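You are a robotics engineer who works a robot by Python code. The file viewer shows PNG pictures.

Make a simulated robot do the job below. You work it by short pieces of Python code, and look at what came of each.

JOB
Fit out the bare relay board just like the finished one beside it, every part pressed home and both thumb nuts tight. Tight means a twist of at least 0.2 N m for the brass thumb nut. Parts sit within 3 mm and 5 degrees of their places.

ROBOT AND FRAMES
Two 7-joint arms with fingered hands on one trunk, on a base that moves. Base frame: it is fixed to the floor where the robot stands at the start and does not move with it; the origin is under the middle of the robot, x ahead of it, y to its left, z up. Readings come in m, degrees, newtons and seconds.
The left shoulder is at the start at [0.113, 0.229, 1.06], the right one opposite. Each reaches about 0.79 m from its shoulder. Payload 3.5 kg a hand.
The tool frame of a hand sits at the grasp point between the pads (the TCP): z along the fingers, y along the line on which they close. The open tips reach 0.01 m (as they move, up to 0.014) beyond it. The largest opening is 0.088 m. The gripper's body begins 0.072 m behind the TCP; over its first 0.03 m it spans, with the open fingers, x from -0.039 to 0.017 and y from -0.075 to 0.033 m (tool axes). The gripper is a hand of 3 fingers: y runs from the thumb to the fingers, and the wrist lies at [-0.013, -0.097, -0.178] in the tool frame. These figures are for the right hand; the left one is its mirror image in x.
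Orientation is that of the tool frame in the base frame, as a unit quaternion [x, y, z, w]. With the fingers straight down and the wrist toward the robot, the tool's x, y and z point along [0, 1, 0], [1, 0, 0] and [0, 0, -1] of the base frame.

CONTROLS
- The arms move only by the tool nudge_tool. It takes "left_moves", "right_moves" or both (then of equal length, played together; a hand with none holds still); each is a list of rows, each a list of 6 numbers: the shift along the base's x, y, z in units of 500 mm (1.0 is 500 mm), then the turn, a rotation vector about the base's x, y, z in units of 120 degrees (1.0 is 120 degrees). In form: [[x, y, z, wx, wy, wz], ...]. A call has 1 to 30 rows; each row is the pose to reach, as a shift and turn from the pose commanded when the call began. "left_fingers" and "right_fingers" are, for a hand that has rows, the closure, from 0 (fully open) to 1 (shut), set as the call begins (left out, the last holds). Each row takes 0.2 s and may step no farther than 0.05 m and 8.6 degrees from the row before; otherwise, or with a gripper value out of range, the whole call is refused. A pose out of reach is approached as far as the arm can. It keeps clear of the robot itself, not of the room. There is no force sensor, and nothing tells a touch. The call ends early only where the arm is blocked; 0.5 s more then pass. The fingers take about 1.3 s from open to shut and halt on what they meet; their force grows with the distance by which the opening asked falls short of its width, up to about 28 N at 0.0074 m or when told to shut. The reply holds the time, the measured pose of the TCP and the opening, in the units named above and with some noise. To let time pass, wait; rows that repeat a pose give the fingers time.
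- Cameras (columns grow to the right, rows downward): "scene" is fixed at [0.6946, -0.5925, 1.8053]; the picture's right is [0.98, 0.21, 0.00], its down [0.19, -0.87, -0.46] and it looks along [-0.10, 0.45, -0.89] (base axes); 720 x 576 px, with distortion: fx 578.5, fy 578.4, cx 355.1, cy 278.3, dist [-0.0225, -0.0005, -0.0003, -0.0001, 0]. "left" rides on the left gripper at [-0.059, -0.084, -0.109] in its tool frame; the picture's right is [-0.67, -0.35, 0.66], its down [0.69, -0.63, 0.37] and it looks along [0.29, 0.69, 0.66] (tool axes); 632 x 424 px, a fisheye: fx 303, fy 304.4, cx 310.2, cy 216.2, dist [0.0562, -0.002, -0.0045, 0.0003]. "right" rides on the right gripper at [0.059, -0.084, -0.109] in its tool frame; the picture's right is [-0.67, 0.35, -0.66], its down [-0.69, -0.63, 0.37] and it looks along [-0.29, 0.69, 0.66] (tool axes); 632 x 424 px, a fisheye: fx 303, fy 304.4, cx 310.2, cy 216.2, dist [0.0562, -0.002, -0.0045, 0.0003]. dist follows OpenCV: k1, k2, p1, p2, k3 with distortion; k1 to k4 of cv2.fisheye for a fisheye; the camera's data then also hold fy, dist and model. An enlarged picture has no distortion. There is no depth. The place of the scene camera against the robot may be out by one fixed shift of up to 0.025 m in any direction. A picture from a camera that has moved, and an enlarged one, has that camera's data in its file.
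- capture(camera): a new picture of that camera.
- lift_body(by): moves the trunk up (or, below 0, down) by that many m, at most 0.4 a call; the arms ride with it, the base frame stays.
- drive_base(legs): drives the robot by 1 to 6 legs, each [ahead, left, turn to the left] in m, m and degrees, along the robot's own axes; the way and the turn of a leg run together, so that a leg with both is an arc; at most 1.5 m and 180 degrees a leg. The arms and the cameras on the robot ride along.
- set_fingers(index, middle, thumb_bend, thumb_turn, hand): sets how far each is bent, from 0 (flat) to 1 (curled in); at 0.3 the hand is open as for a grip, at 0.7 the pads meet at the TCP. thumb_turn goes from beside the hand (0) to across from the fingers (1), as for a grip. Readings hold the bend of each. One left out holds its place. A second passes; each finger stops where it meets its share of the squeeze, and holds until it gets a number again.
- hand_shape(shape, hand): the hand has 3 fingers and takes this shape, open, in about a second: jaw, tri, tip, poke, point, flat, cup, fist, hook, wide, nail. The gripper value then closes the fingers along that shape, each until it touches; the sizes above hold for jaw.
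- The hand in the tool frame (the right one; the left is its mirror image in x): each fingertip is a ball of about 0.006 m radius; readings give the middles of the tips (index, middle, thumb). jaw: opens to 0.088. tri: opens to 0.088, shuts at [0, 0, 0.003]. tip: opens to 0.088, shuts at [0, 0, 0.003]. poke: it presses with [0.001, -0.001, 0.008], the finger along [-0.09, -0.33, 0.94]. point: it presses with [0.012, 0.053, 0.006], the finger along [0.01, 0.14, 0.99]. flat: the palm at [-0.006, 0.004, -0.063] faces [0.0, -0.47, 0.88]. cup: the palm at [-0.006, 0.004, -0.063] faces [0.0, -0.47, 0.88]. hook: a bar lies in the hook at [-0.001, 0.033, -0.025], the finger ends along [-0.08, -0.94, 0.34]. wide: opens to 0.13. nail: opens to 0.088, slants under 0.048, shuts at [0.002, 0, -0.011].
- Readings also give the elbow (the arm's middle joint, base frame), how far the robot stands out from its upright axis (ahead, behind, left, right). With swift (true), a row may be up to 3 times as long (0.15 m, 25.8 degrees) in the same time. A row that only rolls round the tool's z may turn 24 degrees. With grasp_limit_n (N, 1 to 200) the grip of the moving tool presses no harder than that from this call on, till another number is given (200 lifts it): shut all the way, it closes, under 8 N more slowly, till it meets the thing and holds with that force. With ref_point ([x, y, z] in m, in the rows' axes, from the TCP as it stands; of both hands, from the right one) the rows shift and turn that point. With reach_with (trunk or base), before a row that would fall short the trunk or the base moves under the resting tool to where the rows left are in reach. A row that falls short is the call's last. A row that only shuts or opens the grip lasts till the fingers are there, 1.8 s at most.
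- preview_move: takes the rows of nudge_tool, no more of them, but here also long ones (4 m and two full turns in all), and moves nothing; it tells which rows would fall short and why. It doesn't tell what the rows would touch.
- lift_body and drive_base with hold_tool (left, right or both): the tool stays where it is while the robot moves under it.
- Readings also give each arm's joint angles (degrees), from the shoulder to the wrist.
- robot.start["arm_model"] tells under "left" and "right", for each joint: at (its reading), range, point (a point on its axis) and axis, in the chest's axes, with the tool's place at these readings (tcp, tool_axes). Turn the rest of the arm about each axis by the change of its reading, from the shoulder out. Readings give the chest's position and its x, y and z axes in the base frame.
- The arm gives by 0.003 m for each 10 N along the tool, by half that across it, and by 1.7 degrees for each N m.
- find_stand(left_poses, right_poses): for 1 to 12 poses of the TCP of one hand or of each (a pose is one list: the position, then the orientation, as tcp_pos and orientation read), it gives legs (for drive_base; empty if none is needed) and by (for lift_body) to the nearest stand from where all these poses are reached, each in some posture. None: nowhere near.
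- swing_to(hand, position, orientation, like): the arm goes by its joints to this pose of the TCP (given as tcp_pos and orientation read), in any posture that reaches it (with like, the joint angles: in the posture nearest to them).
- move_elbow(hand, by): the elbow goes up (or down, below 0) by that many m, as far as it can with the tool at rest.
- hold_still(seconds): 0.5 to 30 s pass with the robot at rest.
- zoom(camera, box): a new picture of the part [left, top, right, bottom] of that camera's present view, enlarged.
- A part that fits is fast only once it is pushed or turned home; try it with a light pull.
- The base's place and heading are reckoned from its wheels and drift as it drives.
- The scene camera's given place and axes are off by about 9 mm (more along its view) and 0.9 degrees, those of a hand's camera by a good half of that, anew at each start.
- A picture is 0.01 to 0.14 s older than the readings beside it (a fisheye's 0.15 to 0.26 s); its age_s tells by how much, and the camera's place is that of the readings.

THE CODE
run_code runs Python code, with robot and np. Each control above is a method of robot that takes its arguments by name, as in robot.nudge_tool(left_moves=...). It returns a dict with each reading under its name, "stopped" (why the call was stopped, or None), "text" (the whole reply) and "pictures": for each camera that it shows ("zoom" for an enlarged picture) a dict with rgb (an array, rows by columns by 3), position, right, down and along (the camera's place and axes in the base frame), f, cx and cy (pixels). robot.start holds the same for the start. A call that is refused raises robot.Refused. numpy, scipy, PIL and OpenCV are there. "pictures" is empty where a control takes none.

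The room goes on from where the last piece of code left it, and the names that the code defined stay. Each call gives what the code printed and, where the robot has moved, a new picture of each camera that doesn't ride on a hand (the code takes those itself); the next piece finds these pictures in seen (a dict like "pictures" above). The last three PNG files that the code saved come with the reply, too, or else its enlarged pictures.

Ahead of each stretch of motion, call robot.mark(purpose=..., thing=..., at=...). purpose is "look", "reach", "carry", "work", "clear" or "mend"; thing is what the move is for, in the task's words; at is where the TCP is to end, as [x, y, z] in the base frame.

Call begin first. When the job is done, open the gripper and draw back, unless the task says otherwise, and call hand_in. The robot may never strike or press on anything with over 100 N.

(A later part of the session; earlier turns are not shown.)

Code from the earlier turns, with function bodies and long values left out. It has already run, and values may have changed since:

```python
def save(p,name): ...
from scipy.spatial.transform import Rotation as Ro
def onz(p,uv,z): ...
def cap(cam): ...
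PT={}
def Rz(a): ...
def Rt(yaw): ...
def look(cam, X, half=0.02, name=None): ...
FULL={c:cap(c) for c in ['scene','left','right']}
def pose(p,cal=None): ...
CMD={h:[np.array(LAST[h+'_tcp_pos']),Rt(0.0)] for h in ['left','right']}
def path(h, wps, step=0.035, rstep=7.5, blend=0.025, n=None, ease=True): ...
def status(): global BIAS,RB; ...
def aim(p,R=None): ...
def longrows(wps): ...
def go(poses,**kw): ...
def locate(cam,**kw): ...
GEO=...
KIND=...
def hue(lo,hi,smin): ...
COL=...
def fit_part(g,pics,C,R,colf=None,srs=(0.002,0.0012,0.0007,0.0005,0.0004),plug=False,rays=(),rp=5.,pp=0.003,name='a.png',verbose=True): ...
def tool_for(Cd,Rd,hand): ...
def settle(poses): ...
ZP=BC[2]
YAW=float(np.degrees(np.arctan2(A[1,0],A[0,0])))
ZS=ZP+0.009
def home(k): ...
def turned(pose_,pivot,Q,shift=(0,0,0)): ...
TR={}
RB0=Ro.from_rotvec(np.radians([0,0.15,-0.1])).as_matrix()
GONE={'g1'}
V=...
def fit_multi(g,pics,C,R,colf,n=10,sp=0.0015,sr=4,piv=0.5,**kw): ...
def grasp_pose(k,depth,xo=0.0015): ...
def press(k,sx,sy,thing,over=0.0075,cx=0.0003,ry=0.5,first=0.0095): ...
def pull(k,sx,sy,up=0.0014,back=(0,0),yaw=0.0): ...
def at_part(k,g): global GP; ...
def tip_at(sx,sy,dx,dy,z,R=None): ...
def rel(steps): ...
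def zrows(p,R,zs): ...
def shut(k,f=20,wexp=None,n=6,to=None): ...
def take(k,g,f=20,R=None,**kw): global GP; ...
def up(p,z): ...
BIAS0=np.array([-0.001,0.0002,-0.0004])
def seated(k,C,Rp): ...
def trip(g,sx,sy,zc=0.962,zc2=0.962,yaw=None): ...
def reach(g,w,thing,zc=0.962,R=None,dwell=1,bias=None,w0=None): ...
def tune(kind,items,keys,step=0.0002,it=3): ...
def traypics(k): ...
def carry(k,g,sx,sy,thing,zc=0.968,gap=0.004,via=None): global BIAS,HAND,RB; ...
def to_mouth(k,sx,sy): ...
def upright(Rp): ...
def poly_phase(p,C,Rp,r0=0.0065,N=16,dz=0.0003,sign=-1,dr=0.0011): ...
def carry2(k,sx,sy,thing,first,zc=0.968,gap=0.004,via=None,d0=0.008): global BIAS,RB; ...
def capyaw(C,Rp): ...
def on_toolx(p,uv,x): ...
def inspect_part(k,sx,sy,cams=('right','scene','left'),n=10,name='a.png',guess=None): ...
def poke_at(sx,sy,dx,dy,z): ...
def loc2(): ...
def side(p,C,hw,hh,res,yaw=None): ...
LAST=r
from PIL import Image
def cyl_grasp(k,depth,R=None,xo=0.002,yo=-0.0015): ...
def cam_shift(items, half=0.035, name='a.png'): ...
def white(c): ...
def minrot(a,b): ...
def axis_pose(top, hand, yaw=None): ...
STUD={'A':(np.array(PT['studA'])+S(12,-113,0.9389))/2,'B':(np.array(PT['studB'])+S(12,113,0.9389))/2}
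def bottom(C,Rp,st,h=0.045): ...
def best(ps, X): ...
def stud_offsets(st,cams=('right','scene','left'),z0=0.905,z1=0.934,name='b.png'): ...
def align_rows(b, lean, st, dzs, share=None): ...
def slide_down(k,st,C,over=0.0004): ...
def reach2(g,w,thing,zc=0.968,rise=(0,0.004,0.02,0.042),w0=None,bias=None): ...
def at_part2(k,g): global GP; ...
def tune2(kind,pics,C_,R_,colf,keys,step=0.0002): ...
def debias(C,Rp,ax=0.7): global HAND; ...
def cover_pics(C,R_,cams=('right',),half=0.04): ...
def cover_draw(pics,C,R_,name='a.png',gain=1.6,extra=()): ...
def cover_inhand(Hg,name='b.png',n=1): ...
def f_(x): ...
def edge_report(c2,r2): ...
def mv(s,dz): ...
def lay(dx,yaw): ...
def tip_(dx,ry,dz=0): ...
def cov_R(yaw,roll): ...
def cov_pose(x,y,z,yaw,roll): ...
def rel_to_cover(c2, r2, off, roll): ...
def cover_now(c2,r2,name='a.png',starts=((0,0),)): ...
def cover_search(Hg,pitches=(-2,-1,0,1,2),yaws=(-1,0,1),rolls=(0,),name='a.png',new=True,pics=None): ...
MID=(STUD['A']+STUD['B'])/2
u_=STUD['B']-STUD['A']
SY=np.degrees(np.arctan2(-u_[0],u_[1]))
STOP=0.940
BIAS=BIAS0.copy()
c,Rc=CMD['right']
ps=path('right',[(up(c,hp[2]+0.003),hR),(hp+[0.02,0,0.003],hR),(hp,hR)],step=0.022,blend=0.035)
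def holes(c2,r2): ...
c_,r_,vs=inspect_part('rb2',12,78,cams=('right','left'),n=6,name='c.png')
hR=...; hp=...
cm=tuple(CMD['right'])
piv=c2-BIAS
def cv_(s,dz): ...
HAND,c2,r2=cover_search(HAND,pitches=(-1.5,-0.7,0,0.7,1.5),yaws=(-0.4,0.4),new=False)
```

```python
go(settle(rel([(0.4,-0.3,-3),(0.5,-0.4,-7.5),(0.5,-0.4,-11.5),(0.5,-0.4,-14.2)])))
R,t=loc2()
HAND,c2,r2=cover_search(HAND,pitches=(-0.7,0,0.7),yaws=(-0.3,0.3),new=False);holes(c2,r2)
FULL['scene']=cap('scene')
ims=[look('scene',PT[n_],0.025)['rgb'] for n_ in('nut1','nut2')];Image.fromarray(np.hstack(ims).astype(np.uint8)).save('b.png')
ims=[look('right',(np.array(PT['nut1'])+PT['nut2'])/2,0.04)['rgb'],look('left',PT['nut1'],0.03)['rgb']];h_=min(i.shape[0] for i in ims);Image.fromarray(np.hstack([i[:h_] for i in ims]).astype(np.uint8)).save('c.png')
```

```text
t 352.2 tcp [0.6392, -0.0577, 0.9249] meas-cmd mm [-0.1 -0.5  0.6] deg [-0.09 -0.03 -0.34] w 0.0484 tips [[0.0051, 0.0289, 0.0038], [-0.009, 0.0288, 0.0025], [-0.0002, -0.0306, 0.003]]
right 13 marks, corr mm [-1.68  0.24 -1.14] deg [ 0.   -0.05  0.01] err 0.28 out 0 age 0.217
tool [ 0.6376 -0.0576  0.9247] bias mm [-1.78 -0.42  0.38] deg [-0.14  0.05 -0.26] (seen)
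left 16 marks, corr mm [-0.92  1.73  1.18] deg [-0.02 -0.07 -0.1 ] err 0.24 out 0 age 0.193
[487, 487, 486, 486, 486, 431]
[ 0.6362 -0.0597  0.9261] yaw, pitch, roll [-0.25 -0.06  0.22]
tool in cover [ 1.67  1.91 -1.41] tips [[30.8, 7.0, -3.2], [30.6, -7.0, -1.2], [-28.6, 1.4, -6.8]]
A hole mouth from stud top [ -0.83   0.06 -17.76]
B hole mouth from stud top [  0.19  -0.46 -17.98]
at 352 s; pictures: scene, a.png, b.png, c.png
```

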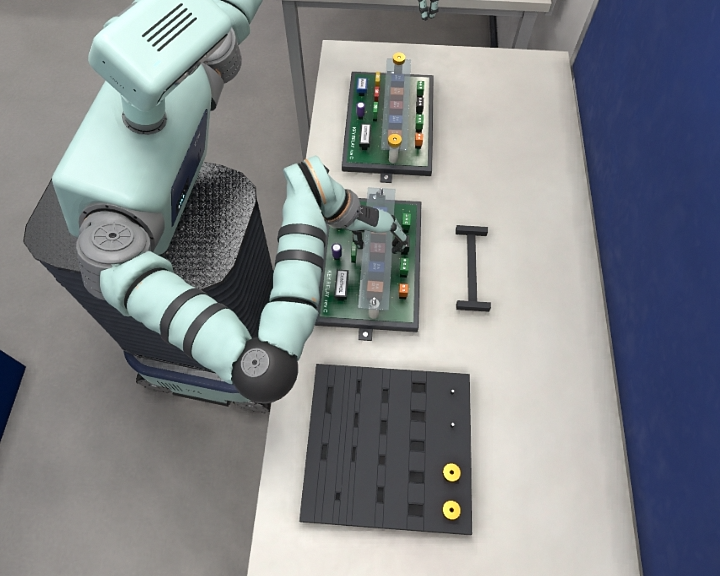

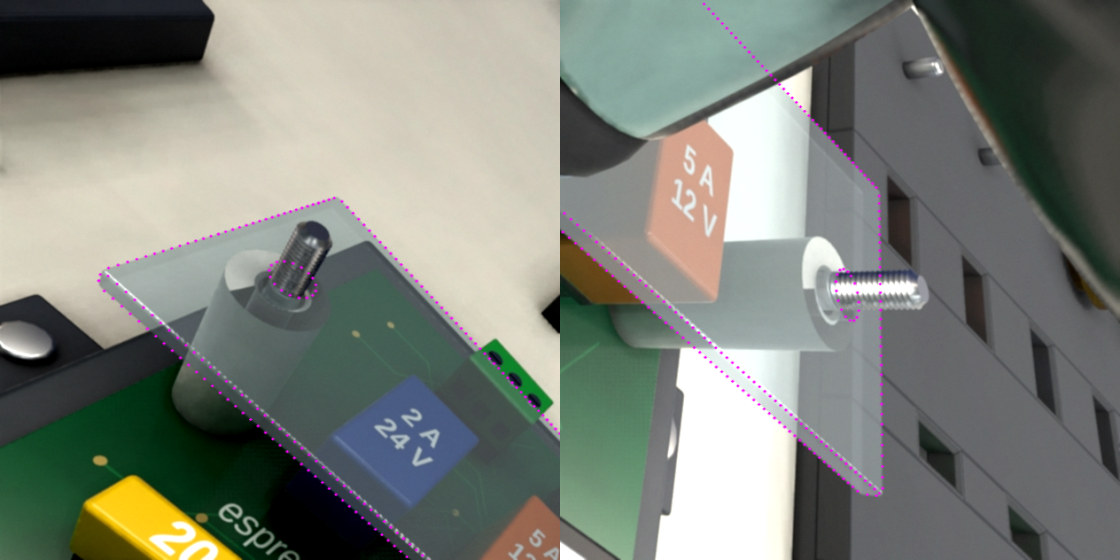

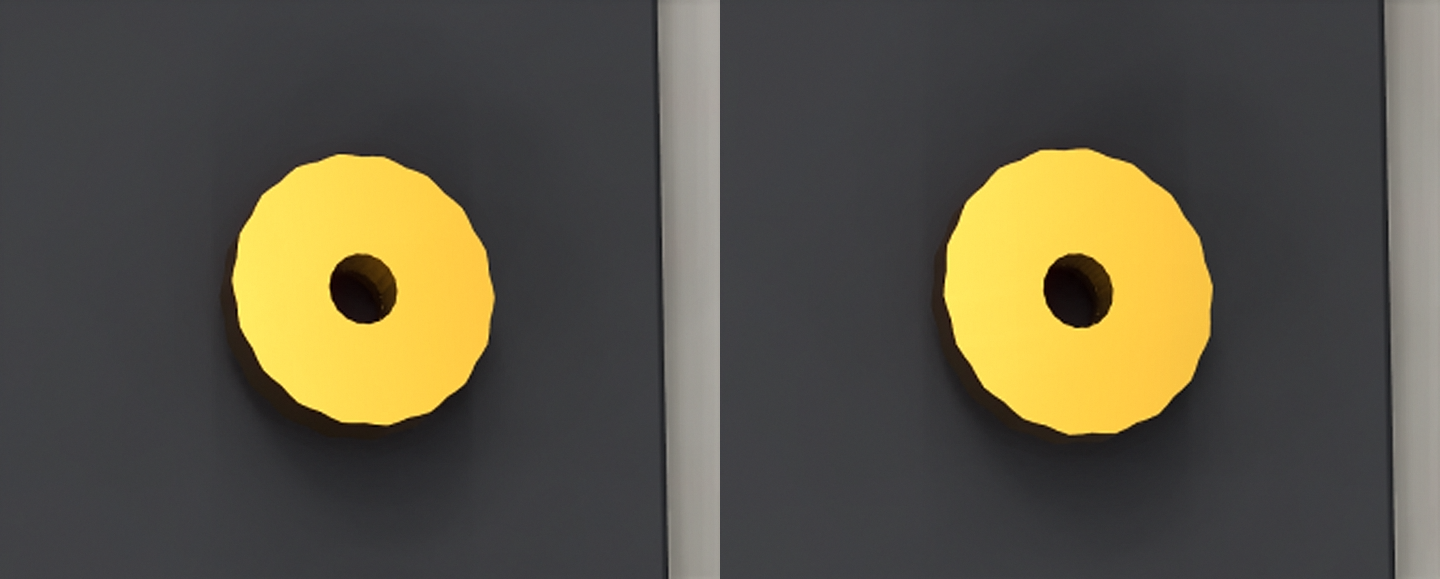

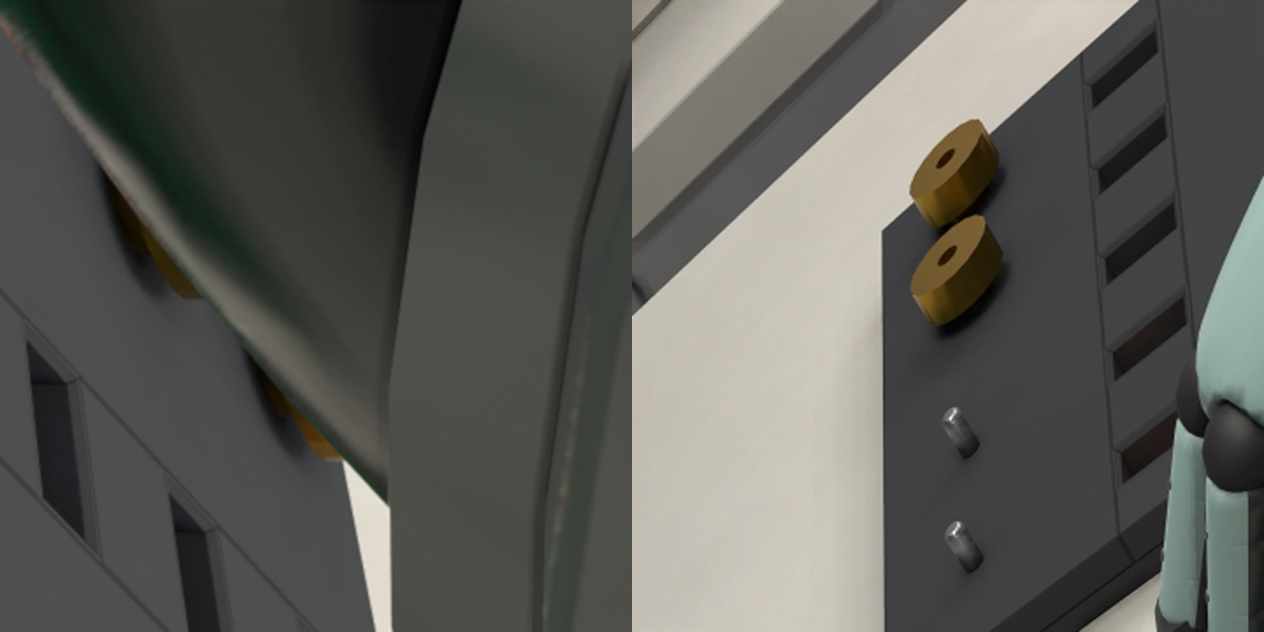

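```python
def upright_view(p,C,hw=0.02,hh=0.02,res=0.00007,gain=1.0):
    t_=pose(p)[1];d=(C-t_)*[1,1,0];yaw=np.degrees(np.arctan2(-d[0],d[1]));print('elev',np.degrees(np.arctan2(t_[2]-C[2],np.linalg.norm(d))).round(1))
    return side(p,C,hw,hh,res,yaw=yaw)
ims=[]
for cam,C_ in(('left',np.array(PT['nut1'])),('scene',np.array([0.6268,0.1744,0.94])),('right',np.array([0.6268,0.1744,0.94]))):
    try:
        p=look(cam,C_-[0,0,0.006],0.022);ims.append(upright_view(p,C_-[0,0,0.006]))
    except Exception as e: print(cam,e)
Image.fromarray(np.hstack(ims)).save('a.png')
p=look('left',PT['nut1']-np.array([0,0,0.006]),0.018);im=np.asarray(p['rgb'])/255.;Image.fromarray((im**0.5*255).astype(np.uint8)).save('b.png')
```

```text
elev 21.8
elev 49.1
right -14.488250213425175 is not a number from 0 to 424
at 352 s; pictures: a.png, b.png
```

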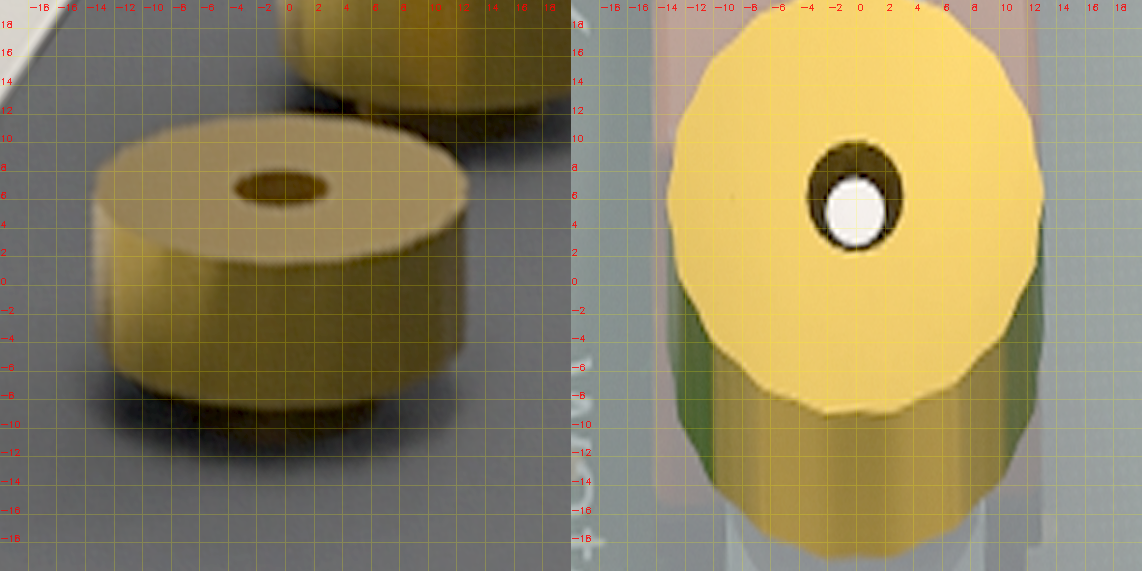

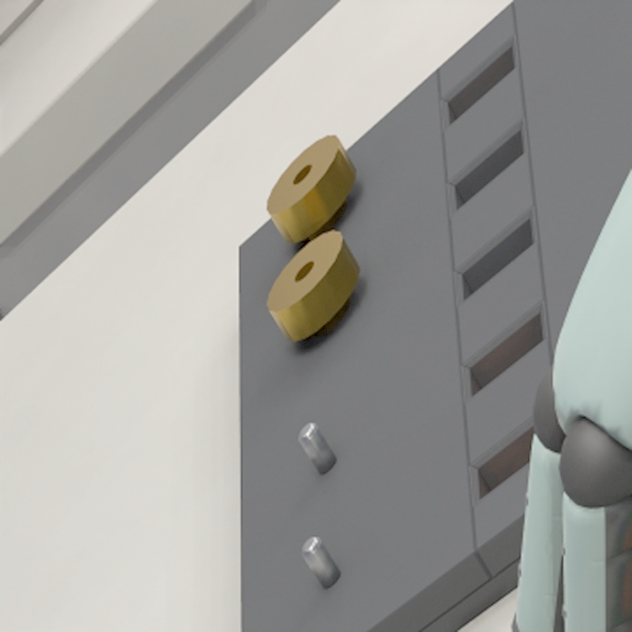

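```python
GEO['nut']={'r':0.0128,'h':0.010,'circ':[(0,0,0.0033)],'mz':-0.0001,'ph':0.005,'rim':True,'bev':0.0,'home':ZP+0.048+0.015-ZS}
brass=hue(25,65,0.3)
for k in('nut1','nut2'):
    KIND[k]='nut';COL[k]=None
    vs=[look('scene',PT[k],0.022),look('left',PT[k],0.022)]
    c_,r_=fit_part(GEO['nut'],vs,np.array(PT[k]),Rz(YAW),None,rp=0.2,name={'nut1':'a.png','nut2':'b.png'}[k],srs=(0.0015,0.001,0.0006,0.0004));TR[k]=(c_,Rz(YAW))
c=CMD['right'][0]
def prev(w): 
    t_=robot.preview_move(right_moves=longrows(w))['text'];return t_.replace('\n',' | ')[:330]
for k,st in(('nut1','B'),('nut1','A')):
    g=TR[k][0]-[0,0,0.002]
    for y0,y1 in((100,-60),(120,-80),(140,-100)):
        w=[(up(c,0.965),YAW),(up(g,0.95),YAW),(g,YAW),(up(g,0.975),YAW),(up(STUD[st],0.975),y0),(up(STUD[st],0.95),y0),(up(STUD[st],0.945),(y0+y1)/2),(up(STUD[st],0.94),y1),(up(STUD[st],0.94),(y0+y1)/2),(up(STUD[st],0.94),y0)]
        print(st,y0,y1,prev(w))
```

```text
fit [ 0.8191 -0.4151  0.8881] rot [-1.14  0.08  0.  ] n [138, 155] med 0.065
fit [ 0.8258 -0.4695  0.888 ] rot [-0.57  0.05  0.  ] n [137, 155] med 0.064
B 100 -60 every row is in reach | right fingertips at the last pose, as now bent (base frame): [[0.612, 0.081, 0.937], [0.625, 0.083, 0.937], [0.627, 0.022, 0.937]]
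B 120 -80 right hand would fall short: row 8, 9 (row 8: the arm would meet the robot's body; short by 0.001 m and 11.0 degrees; another posture of the arm reaches the last pose; with reach_with the robot looks for a place from which the rows are in reach) | right fingertips at the last pose, as now bent (base frame): [[0.603, 0.076, 0.937
B 140 -100 right hand would fall short: row 8, 9 (row 8: the arm would meet the robot's body; short by 0.002 m and 32.0 degrees; another posture of the arm reaches the last pose; with reach_with the robot looks for a place from which the rows are in reach) | right fingertips at the last pose, as now bent (base frame): [[0.596, 0.068, 0.937
A 100 -60 every row is in reach | right fingertips at the last pose, as now bent (base frame): [[0.641, -0.144, 0.937], [0.654, -0.142, 0.937], [0.656, -0.202, 0.937]]
A 120 -80 right hand would fall short: row 5 (row 5: joint 5 at its end (1 is at the shoulder); short by 0.015 m and 5.0 degrees; another posture of the arm reaches the last pose; with reach_with the robot looks for a place from which the rows are in reach) | right fingertips at the last pose, as now bent (base frame): [[0.632, -0.149, 0.
A 140 -100 right hand would fall short: row 5, 6, 7, 8, 10 (row 5: joint 5 at its end (1 is at the shoulder); short by 0.069 m and 31.0 degrees; another posture of the arm reaches the last pose; with reach_with the robot looks for a place from which the rows are in reach) | right fingertips at the last pose, as now bent (base frame): [[0.6
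at 352 s; pictures: scene, a.png, b.png
```

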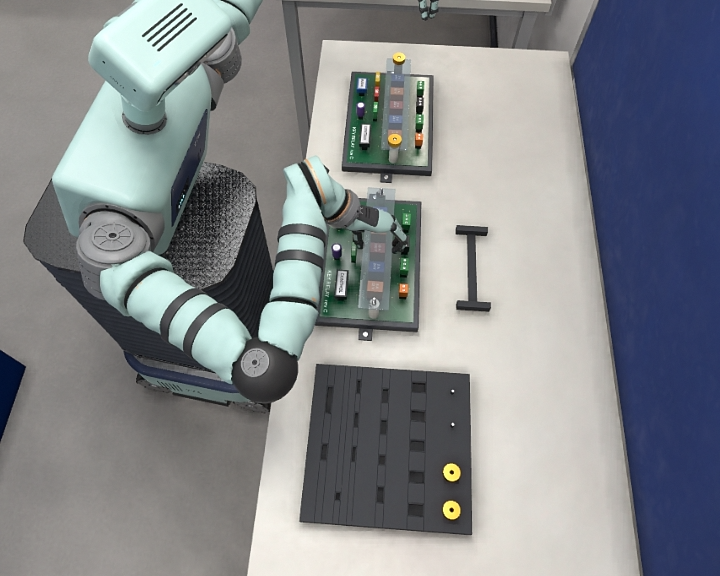

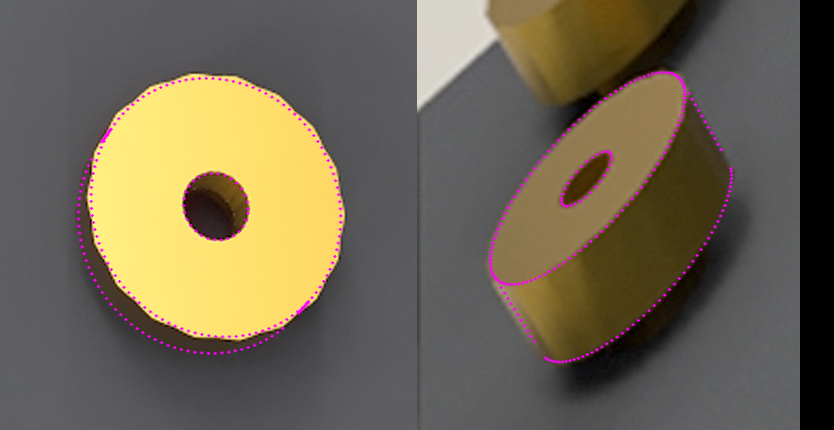

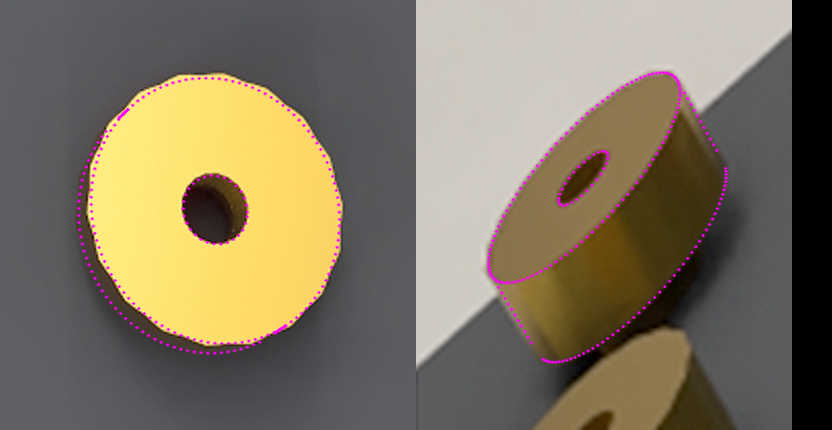

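```python
GEO['nut']['r']=0.0131
TR['nut1']=(np.array([0.8191,-0.4151,0.8879]),Rz(YAW));TR['nut2']=(np.array([0.8258,-0.4695,0.8879]),Rz(YAW))
k='nut1';g=cyl_grasp(k,0.0012,xo=0.002,yo=0.0)
reach2(g,0.038,'brass thumb nut',zc=0.966,w0=0.060,rise=(0,0,0.001,0.008,0.024),bias=np.array([-0.0006,-0.0018,-0.0006]))
FULL['right']=cap('right');R,t=status();d=cam_shift([k],half=0.028,name='b.png')
print('tool - goal',Rz(-YAW)@(t+d-g)*1000,'read',Rz(-YAW)@(t-g)*1000,LAST['right_joint angles'])
```

```text
t 359.3 tcp [0.8191, -0.4116, 0.8867] meas-cmd mm [-0.3 -0.3 -0.6] deg [-0.13 -0.35  0.09] w 0.0385 tips [[0.0045, 0.0253, 0.0029], [-0.0088, 0.0251, 0.0036], [0.0001, -0.026, 0.0019]]
tool [ 0.8177 -0.4111  0.8873] bias mm [-1.79  0.23 -0.02] deg [-0.1  -0.23 -0.06] (read)
n [37] med 0.148 camera shift mm [ 6.39 -3.83 -5.49]
tool - goal [ 4.926  -2.4459 -4.9072] read [-0.9205  2.1701  0.5848] [68.2, 68.1, -28.6, 71.4, 94.0, -81.1, 28.0]
at 359 s; pictures: scene, b.png
```

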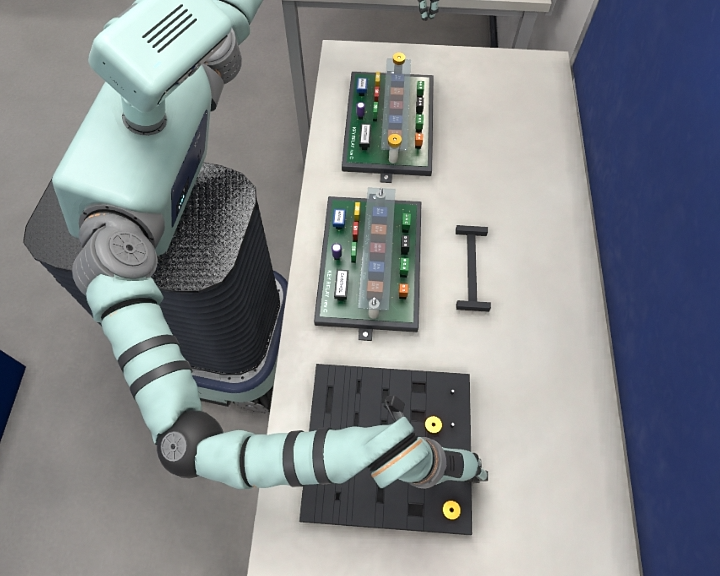

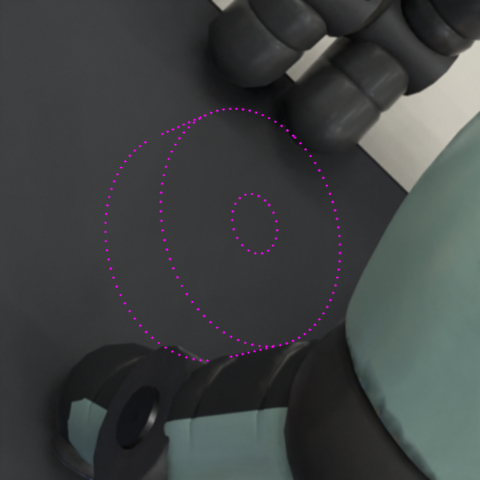

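```python
FULL['scene']=cap('scene');locate('left',half=0.06)
Cn=onz(FULL['scene'],(433,424),0.8879);print(Cn)
a=look('scene',Cn,0.03);b=look('left',Cn-[0,0,0.005],0.03)
Image.fromarray(np.hstack([a['rgb'],np.asarray(b['rgb'])[:a['rgb'].shape[0]]]).astype(np.uint8)).save('a.png')
save(FULL['right'],'b.png');look('left',g+[0,0,0.01],0.06,'c')
print(LAST['text'])
```

```text
left 21 marks, corr mm [-0.04  0.89  0.68] deg [ 0.05 -0.06  0.04] err 0.2 out 0 age 0.178
[ 0.7804 -0.347   0.8879]
time_s: 359.3
left_tcp_pos: [0.6212, 0.3616, 1.1111]
left_orientation: [0.939, 0.343, -0.002, 0.0]
left_grip_width: 0.0876
left_shape: jaw
left_bend: [0.3, 0.3, 0.3, 0.97]
left_fingertips: [[-0.0052, 0.0495, 0.0027], [0.009, 0.05, 0.0029], [0.0002, -0.05, 0.001]]
left_joint angles: [99.9, 102.2, -49.1, 92.1, 159.0, -104.7, 9.2]
left_elbow: [0.3281, 0.5087, 1.1394]
right_tcp_pos: [0.8191, -0.4116, 0.8867]
right_orientation: [0.659, 0.752, 0.002, 0.004]
right_grip_width: 0.0385
right_shape: jaw
right_bend: [0.53, 0.53, 0.52, 1.0]
right_fingertips: [[0.0045, 0.0253, 0.0029], [-0.0088, 0.0251, 0.0036], [0.0001, -0.026, 0.0019]]
right_joint angles: [68.2, 68.1, -28.6, 71.4, 94.0, -81.1, 28.0]
right_elbow: [0.442, -0.4673, 0.9953]
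right joints allow a turn about the tool's z of: [110.0, -50.0]
trunk travel left (down, up): [-0.125, 0.33]
robot x, y, heading: [0.1339, -0.0026, 0.1]
stands out: [0.74, 0.245, 0.575, 0.538]
chest position: [0.1954, -0.0009, 1.0381]
chest axes: [[0.9581, -0.0002, -0.2866], [0.0002, 1.0, -0.0001], [0.2866, 0.0, 0.9581]]
at 359 s; pictures: a.png, b.png, c.png
```

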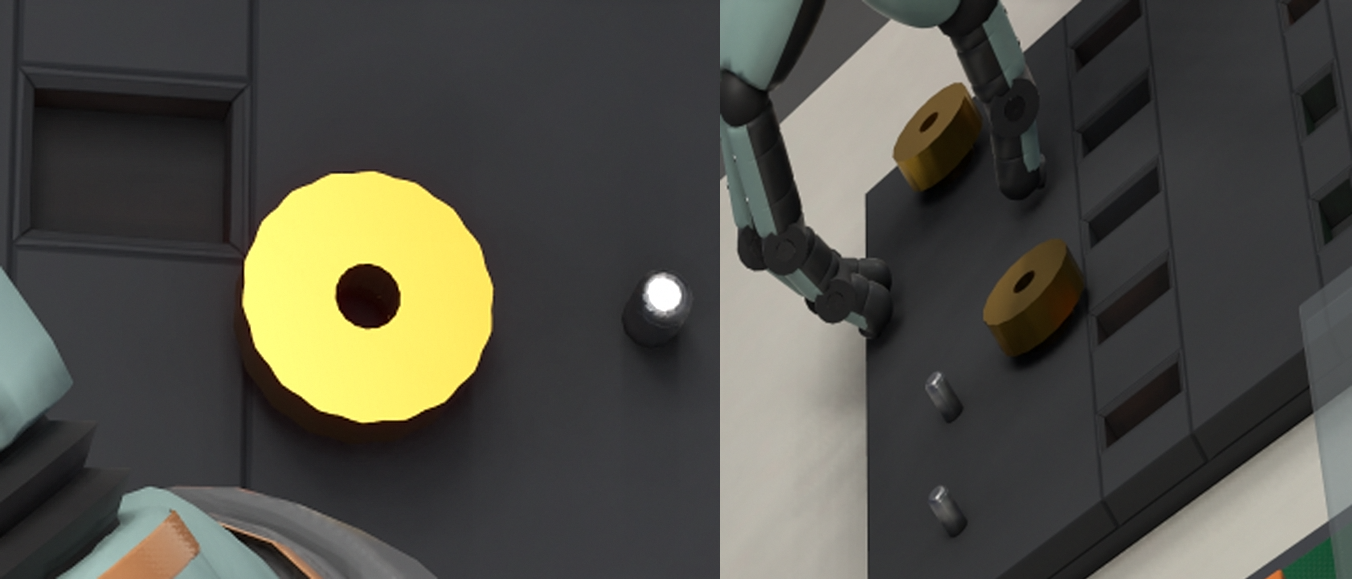

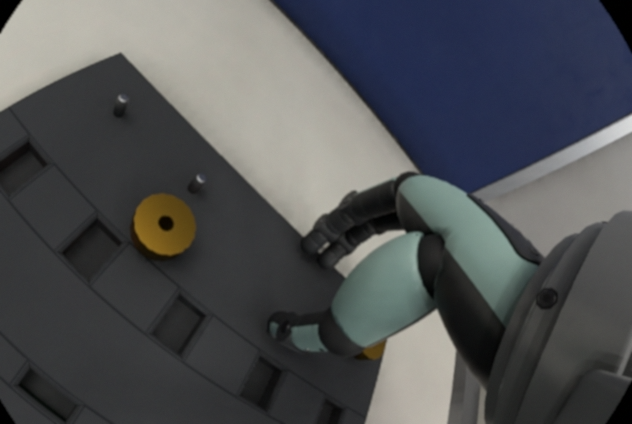

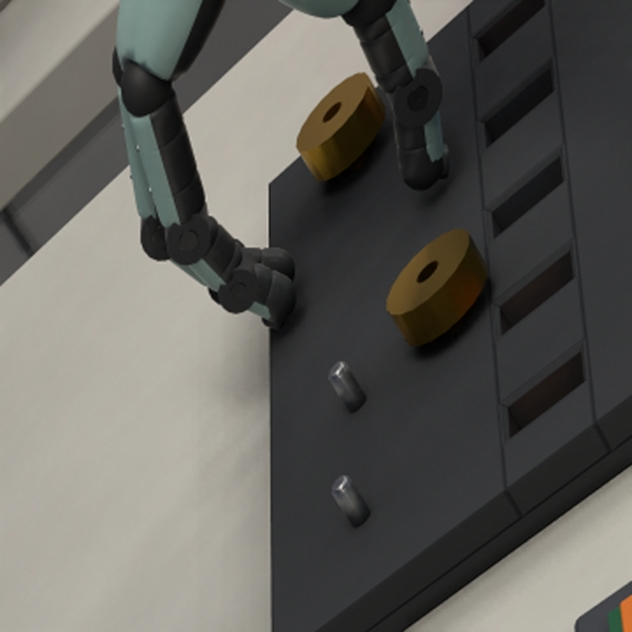

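```python
vs=[look('scene',Cn,0.022),look('left',Cn,0.022)]
c_,r_=fit_part(GEO['nut'],vs,Cn,Rz(YAW),None,rp=0.2,name='a.png',srs=(0.0015,0.001,0.0006,0.0004));TR['nut1']=(up(c_,0.8879),Rz(YAW))
print('peg',Rz(-YAW)@(TR['sp2'][0]-c_)*1000)
c=CMD['right'][0];k='nut1'
for y_ in(100,90,80,70,-35,-45):
    g=cyl_grasp(k,0.0012,R=Rt(y_),xo=0.002,yo=0)
    w=[(up(c,0.915),YAW),(up(g,0.915),y_),(g,y_),(up(g,0.975),y_),(up(STUD['A'],0.975),100),(up(STUD['A'],0.95),100),(up(STUD['A'],0.945),20),(up(STUD['A'],0.94),-60)]
    print(y_,prev(w)[:220])
```

```text
fit [ 0.7813 -0.3475  0.8876] rot [ 0.07 -0.16  0.  ] n [156, 158] med 0.045
peg [31.6658  3.2501 29.5975]
100 right hand would fall short: row 4 (row 4: the arm is stretched; short by 0.068 m and 1.0 degrees; another posture of the arm reaches the last pose; with reach_with the robot looks for a place from which the rows are in 
90 every row is in reach | right fingertips at the last pose, as now bent (base frame): [[0.667, -0.191, 0.937], [0.655, -0.198, 0.937], [0.638, -0.149, 0.938]]
80 every row is in reach | right fingertips at the last pose, as now bent (base frame): [[0.667, -0.191, 0.937], [0.655, -0.198, 0.937], [0.638, -0.149, 0.938]]
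70 every row is in reach | right fingertips at the last pose, as now bent (base frame): [[0.667, -0.191, 0.937], [0.655, -0.198, 0.937], [0.638, -0.149, 0.938]]
-35 every row is in reach | right fingertips at the last pose, as now bent (base frame): [[0.667, -0.191, 0.937], [0.655, -0.198, 0.937], [0.638, -0.149, 0.938]]
-45 every row is in reach | right fingertips at the last pose, as now bent (base frame): [[0.667, -0.191, 0.937], [0.655, -0.198, 0.937], [0.638, -0.149, 0.938]]
at 359 s; pictures: scene, a.png
```

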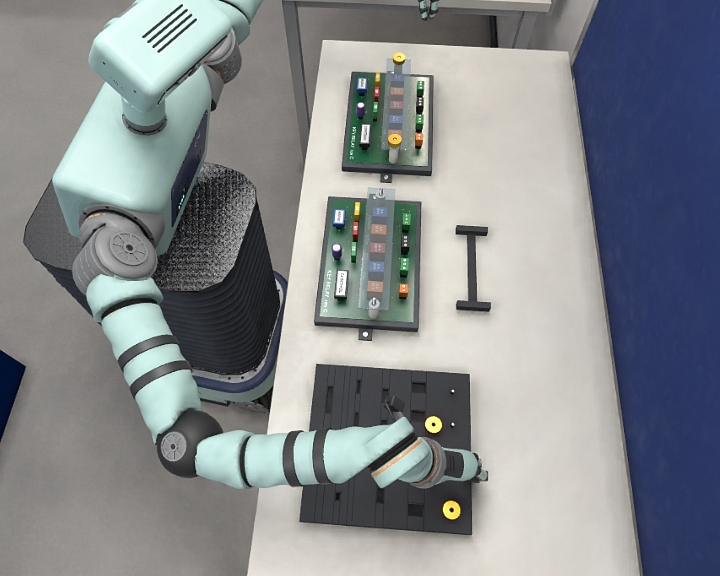

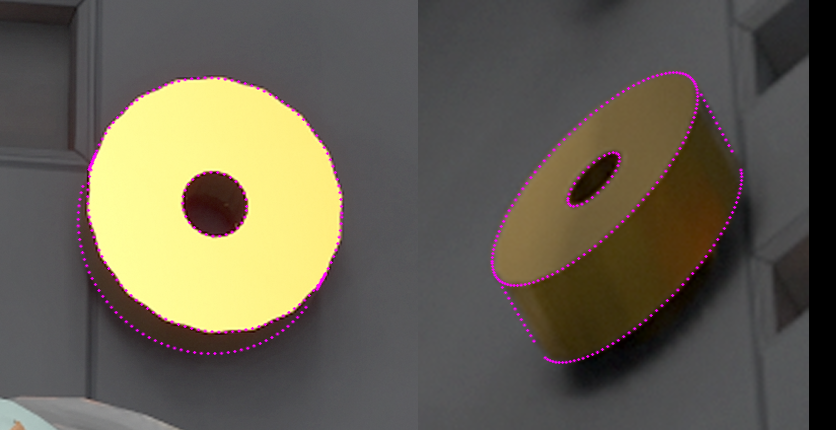

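```python
YN=80;g=cyl_grasp(k,0.0012,R=Rt(YN),xo=0.002,yo=0)
robot.mark(purpose='mend',thing='brass thumb nut',at=[float(v) for v in g])
c,Rc=CMD['right'];gp=g-np.array([-0.0008,-0.0014,-0.0005]);gR=RB0.T@Rt(YN)
first=[(c+[0,0,0.008],Rc),(c+[0,0,0.022],Rc)];keep=CMD['right'];CMD['right']=list(first[-1])
ps=path('right',[(up(c,0.922),gR),(up(gp,0.922),gR),(up(gp,0.912),gR)],blend=0.015);CMD['right']=keep
go(settle(first+ps+[(up(gp,0.906),gR)]),w=0.040)
FULL['right']=cap('right');R,t=status();d=cam_shift([k],half=0.028,name='b.png')
print('tool - goal (tool axes)',Rt(YN).T@(t+d-g)*1000,'read',Rt(YN).T@(t-g)*1000,LAST['right_joint angles'])
save(FULL['right'],'a.png')
```

```text
t 363.0 tcp [0.7789, -0.3455, 0.9056] meas-cmd mm [-1.2  0.2 -0.4] deg [0.34 0.12 0.03] w 0.04 tips [[0.0052, 0.026, 0.0033], [-0.0094, 0.0263, 0.0032], [0.0001, -0.026, 0.0019]]
tool [ 0.7796 -0.3467  0.907 ] bias mm [-0.55 -1.01  1.01] deg [ 0.3   0.12 -0.09] (read)
n [141] med 0.07 camera shift mm [-1.94 -0.55 -0.46]
tool - goal (tool axes) [  1.6368  -0.4559 -19.8496] read [ -0.1781   0.4228 -20.3079] [80.6, 56.2, -23.6, 47.3, 138.2, -124.6, -28.3]
at 363 s; pictures: scene, b.png, a.png
```

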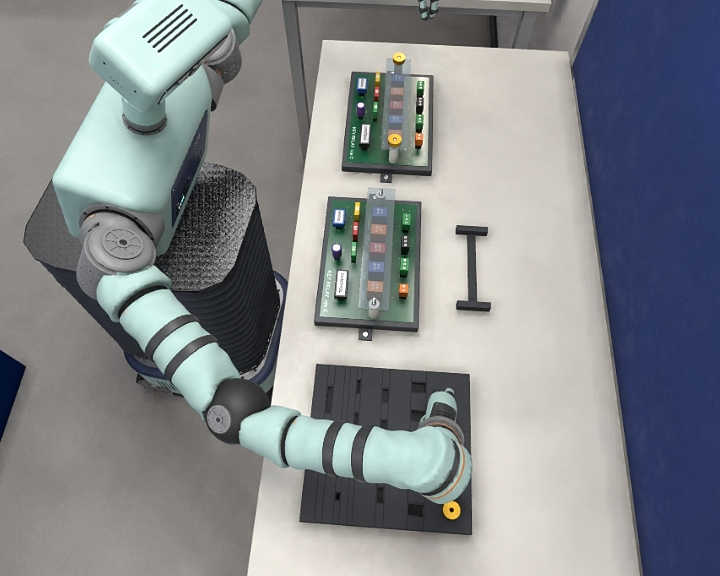

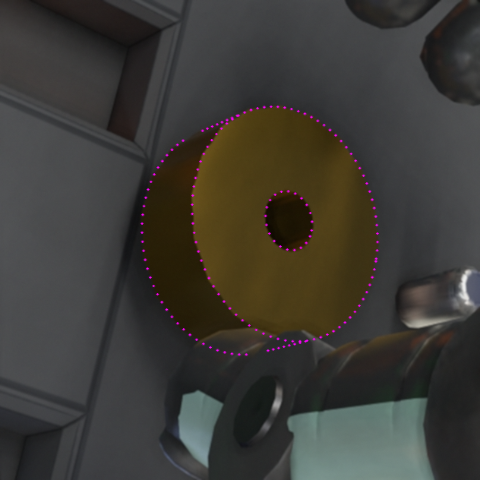

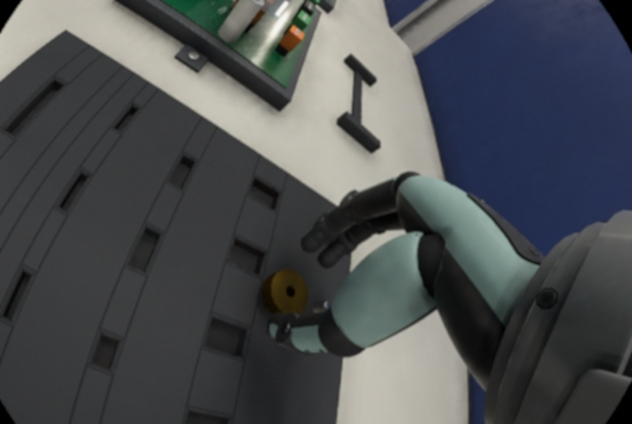

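```python
def relt(steps):
    c,Rc=CMD['right'];return [(c+Rc@np.array(s)*1e-3,Rc) for s in steps]
c,Rc=CMD['right'];sh=Rt(YN)@np.array([-0.0013,0.0004,0])
go(settle([(c+sh+[0,0,-z],Rc) for z in(0.005,0.011,0.016,0.0196)]))
FULL['right']=cap('right');R,t=status();d=cam_shift([k],half=0.028,name='b.png')
e_=Rt(YN).T@(t+d-g)*1000;print('tool - goal (tool axes)',e_)
if np.abs(e_).max()<2.5:
    go(relt([-0.6*e_])*7,w=0.013,grasp_limit_n=10)
    FULL['right']=cap('right');R,t=status()
    p=look('right',t+R@[-0.002,0,0.004],0.028)
    c_,r_=fit_multi(GEO['nut'],[p],t+R@[-0.002,0,-0.0012],Rz(YAW),brass,n=10,name='a.png');print('in hand',R.T@(c_-t)*1000,R.T@r_[:,2])
```

```text
t 364.3 tcp [0.7813, -0.3443, 0.8864] meas-cmd mm [-0.2  1.3 -0. ] deg [ 0.34  0.12 -0.08] w 0.04 tips [[0.0052, 0.026, 0.0033], [-0.0094, 0.0263, 0.0032], [0.0001, -0.026, 0.0019]]
tool [ 0.7823 -0.3459  0.8866] bias mm [ 0.83 -0.36  0.21] deg [0.14 0.04 0.01] (read)
n [155] med 0.055 camera shift mm [-2.7   0.06 -0.43]
tool - goal (tool axes) [-0.0629  1.2927  0.5137]
t 366.5 tcp [0.7818, -0.3443, 0.887] meas-cmd mm [0.5 2.  0.3] deg [ 0.34  0.12 -0.08] w 0.0195 tips [[0.0046, 0.015, 0.0028], [-0.0088, 0.0156, 0.0034], [0.0001, -0.0165, 0.0022]]
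tool [ 0.7822 -0.3463  0.8871] bias mm [ 0.83 -0.02  0.42] deg [ 0.14  0.03 -0.  ] (read)
scores [99, 99, 99, 99, 98, 98]
fit [ 0.7846 -0.346   0.8883] rot [-0.15  0.05  0.32] n [104] med 0.053
in hand [-2.3688  0.7758 -1.1345] [-0.0017  0.0055 -1.    ]
at 367 s; pictures: scene, b.png, a.png
```

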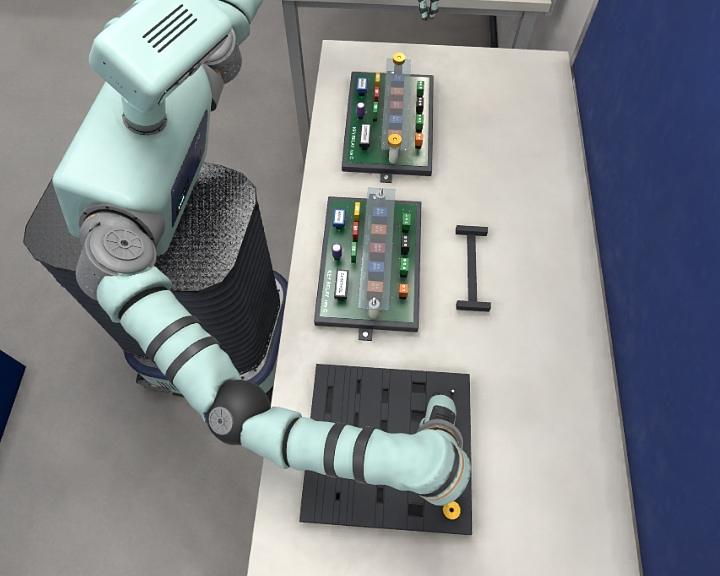

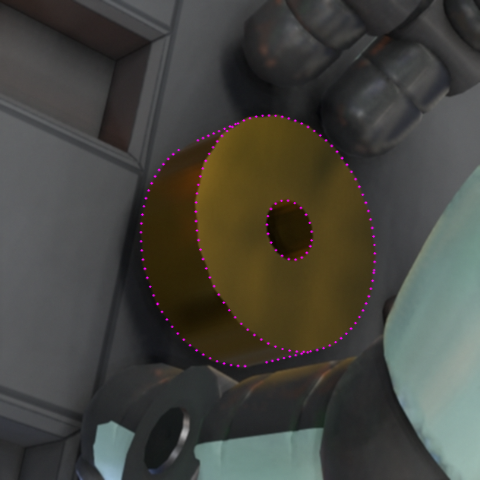

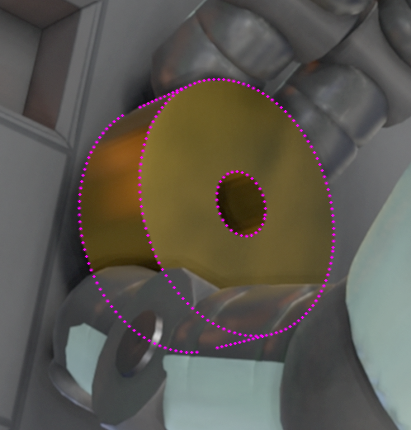

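```python
HAND=(R.T@r_,R.T@(c_-t));GONE.add('nut1');COL['nut1']=COL['nut2']=brass
BIAS=BIAS0.copy();RB=RB0.copy();Y0=100
hp,hR=aim(*axis_pose(up(STUD['B'],STOP+0.015+0.005),HAND,Y0))
robot.mark(purpose='carry',thing='brass thumb nut',at=[float(v) for v in axis_pose(up(STUD['B'],0.95),HAND,Y0)[0]])
c,Rc=CMD['right'];first=[(c+[0,0,0.005],Rc),(c+[0,0,0.018],Rc)];keep=CMD['right'];CMD['right']=list(first[-1])
ps=path('right',[(up(c,0.978),hR),(up(hp,0.978),hR),(hp+[0,0,0.008],hR)],blend=0.03);CMD['right']=keep
go(settle(first+ps+[(hp+[0,0,0.003],hR),(hp,hR)]))
def nut_measure(k,st,Cg=None,cams=('right','scene','left'),n=8,name='a.png'):
    global HAND,V
    R,t=loc2();FULL['scene']=cap('scene')
    if Cg is None: Cg=t+R@HAND[1]
    V=[]
    for cam in cams:
        try: V.append(look(cam,Cg-[0,0,0.005],0.026))
        except robot.Refused: print(cam,'no view')
    C,Rp=fit_multi(GEO['nut'],V,Cg,Rz(YAW),brass,n=n,sr=2,sp=0.001,name=name);HAND=(R.T@Rp,R.T@(C-t))
    b=C-Rp[:,2]*0.015;a=Rz(-YAW)@Rp[:,2]
    print('nut bottom from stud top',np.round(Rz(-YAW)@(b-up(STUD[st],STOP))*1000,2),'lean',np.round(np.degrees(a[:2]),2),'to go',round((C[2]-0.9409)*1000,2),'in hand',np.round(HAND[1]*1000,2))
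    return C,Rp,b,np.degrees(a[:2])
C,Rp,b_,ln=nut_measure('nut1','B');print(LAST['right_joint angles']);save(FULL['right'],'b.png')
```

```text
t 372.4 tcp [0.6207, 0.0516, 0.9594] meas-cmd mm [-0.   0.1  0.1] deg [-0.2   0.09 -0.12] w 0.0201 tips [[0.0046, 0.015, 0.0028], [-0.0088, 0.0156, 0.0034], [0.0001, -0.0165, 0.0022]]
right 9 marks, corr mm [-2.17  2.56 -0.04] deg [ 0.    0.01 -0.01] err 0.3 out 0 age 0.225
tool [0.6188 0.0526 0.9591] bias mm [-1.94  1.15 -0.11] deg [-0.27  0.2  -0.17] (seen)
left 15 marks, corr mm [-0.55  1.11  0.45] deg [-0.02 -0.03 -0.07] err 0.18 out 0 age 0.168
scores [95, 94, 94, 93, 92, 92]
fit [0.6211 0.0533 0.9606] rot [-0.55 -0.29  5.83] n [88, 0, 20] med 0.054
nut bottom from stud top [-0.63  0.46  5.62] lean [-0.31  0.53] to go 19.72 in hand [-2.44  0.31 -1.48]
[91.0, 29.9, -38.5, 92.9, 126.6, -105.4, 11.3]
at 372 s; pictures: scene, a.png, b.png
```

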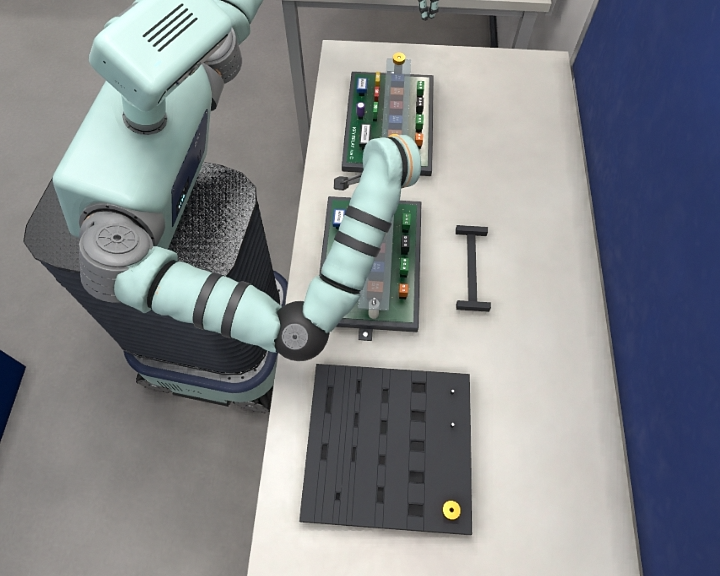

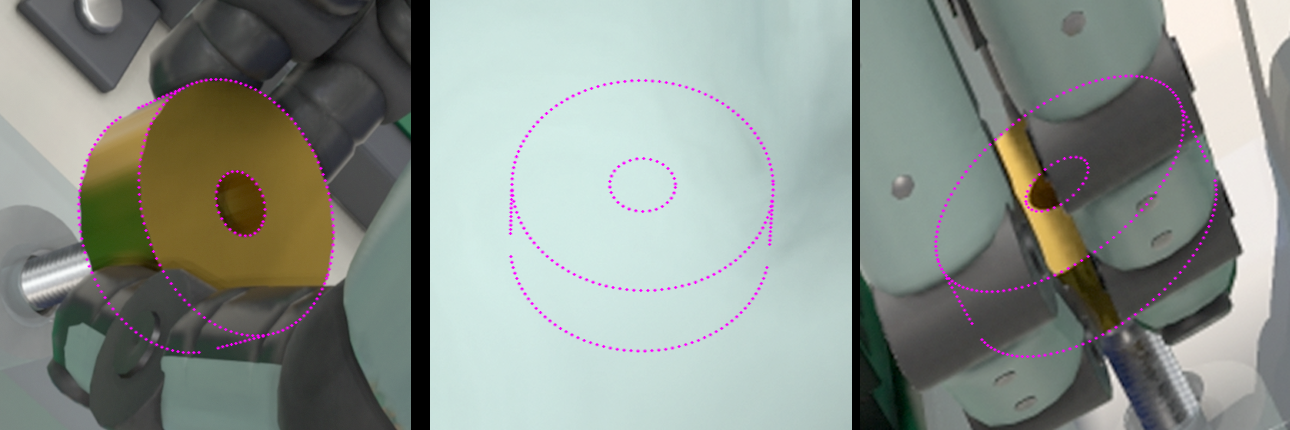

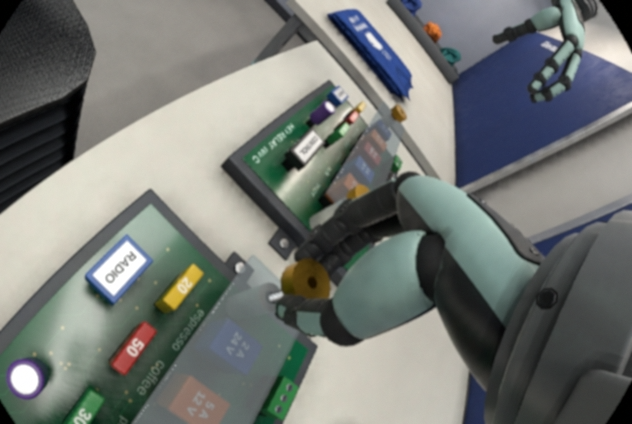

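```python
go(settle(rel([(0.5,-0.35,-2.5),(0.55,-0.4,-5),(0.55,-0.4,-7.5),(0.55,-0.4,-9.6)])))
C,Rp,b_,ln=nut_measure('nut1','B',cams=('right','left'))
```

```text
t 373.7 tcp [0.6215, 0.0525, 0.9494] meas-cmd mm [ 0.2  1.4 -0.3] deg [-0.2   0.09 -0.12] w 0.0201 tips [[0.0046, 0.015, 0.0028], [-0.0088, 0.0156, 0.0034], [0.0001, -0.0165, 0.0022]]
right 8 marks, corr mm [-2.82  1.   -0.7 ] deg [-0.03  0.05  0.01] err 0.35 out 0 age 0.239
tool [0.6198 0.0519 0.9498] bias mm [-1.5   0.75  0.11] deg [-0.32  0.24 -0.14] (seen)
left 15 marks, corr mm [-0.62  0.9   0.54] deg [-0.   -0.03 -0.07] err 0.19 out 0 age 0.182
scores [95, 92, 92, 92, 92, 92]
fit [0.6223 0.053  0.9508] rot [-0.56 -0.18  4.25] n [86, 20] med 0.053
nut bottom from stud top [ 0.45 -0.08 -4.2 ] lean [-0.2   0.56] to go 9.9 in hand [-2.63  0.61 -1.04]
at 374 s; pictures: scene, a.png
```

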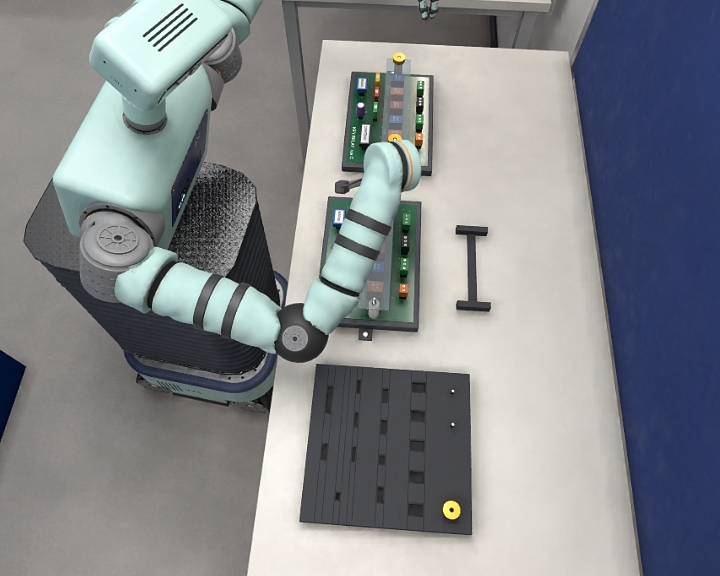

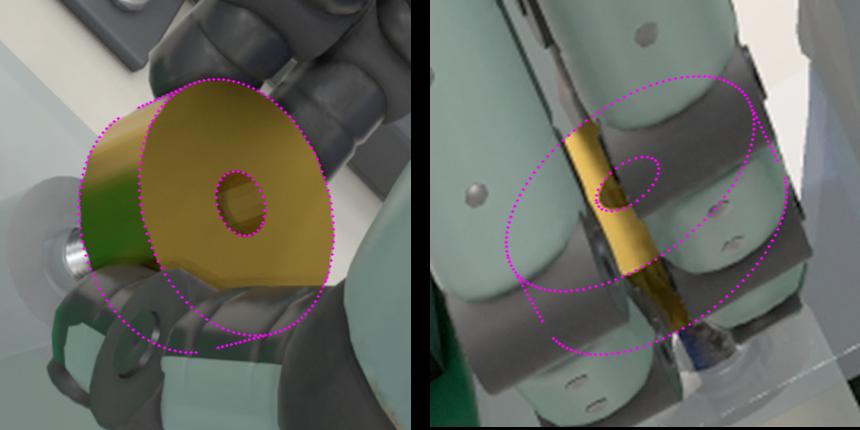

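```python
go(settle(rel([(-0.2,0,-2),(-0.3,0,-4)])))
C,Rp,b_,ln=nut_measure('nut1','B',cams=('right','left'))
```

```text
t 374.8 tcp [0.6203, 0.0516, 0.9459] meas-cmd mm [-0.7  0.5  0.2] deg [-0.2   0.09 -0.12] w 0.0199 tips [[0.0046, 0.015, 0.0028], [-0.0088, 0.0156, 0.0034], [0.0001, -0.0165, 0.0022]]
right 9 marks, corr mm [-1.62  1.26 -0.25] deg [-0.03  0.07 -0.08] err 0.22 out 0 age 0.237
tool [0.6197 0.0519 0.9452] bias mm [-1.35  0.74 -0.5 ] deg [-0.26  0.18 -0.16] (seen)
left 15 marks, corr mm [-0.6   0.96  0.44] deg [-0.01 -0.03 -0.07] err 0.18 out 0 age 0.18
scores [91, 90, 89, 89, 89, 88]
fit [0.622  0.0526 0.9466] rot [-0.65 -0.3   5.89] n [83, 19] med 0.056
nut bottom from stud top [ 0.14 -0.43 -8.42] lean [-0.34  0.64] to go 5.68 in hand [-2.43  0.33 -1.42]
at 375 s; pictures: scene, a.png
```

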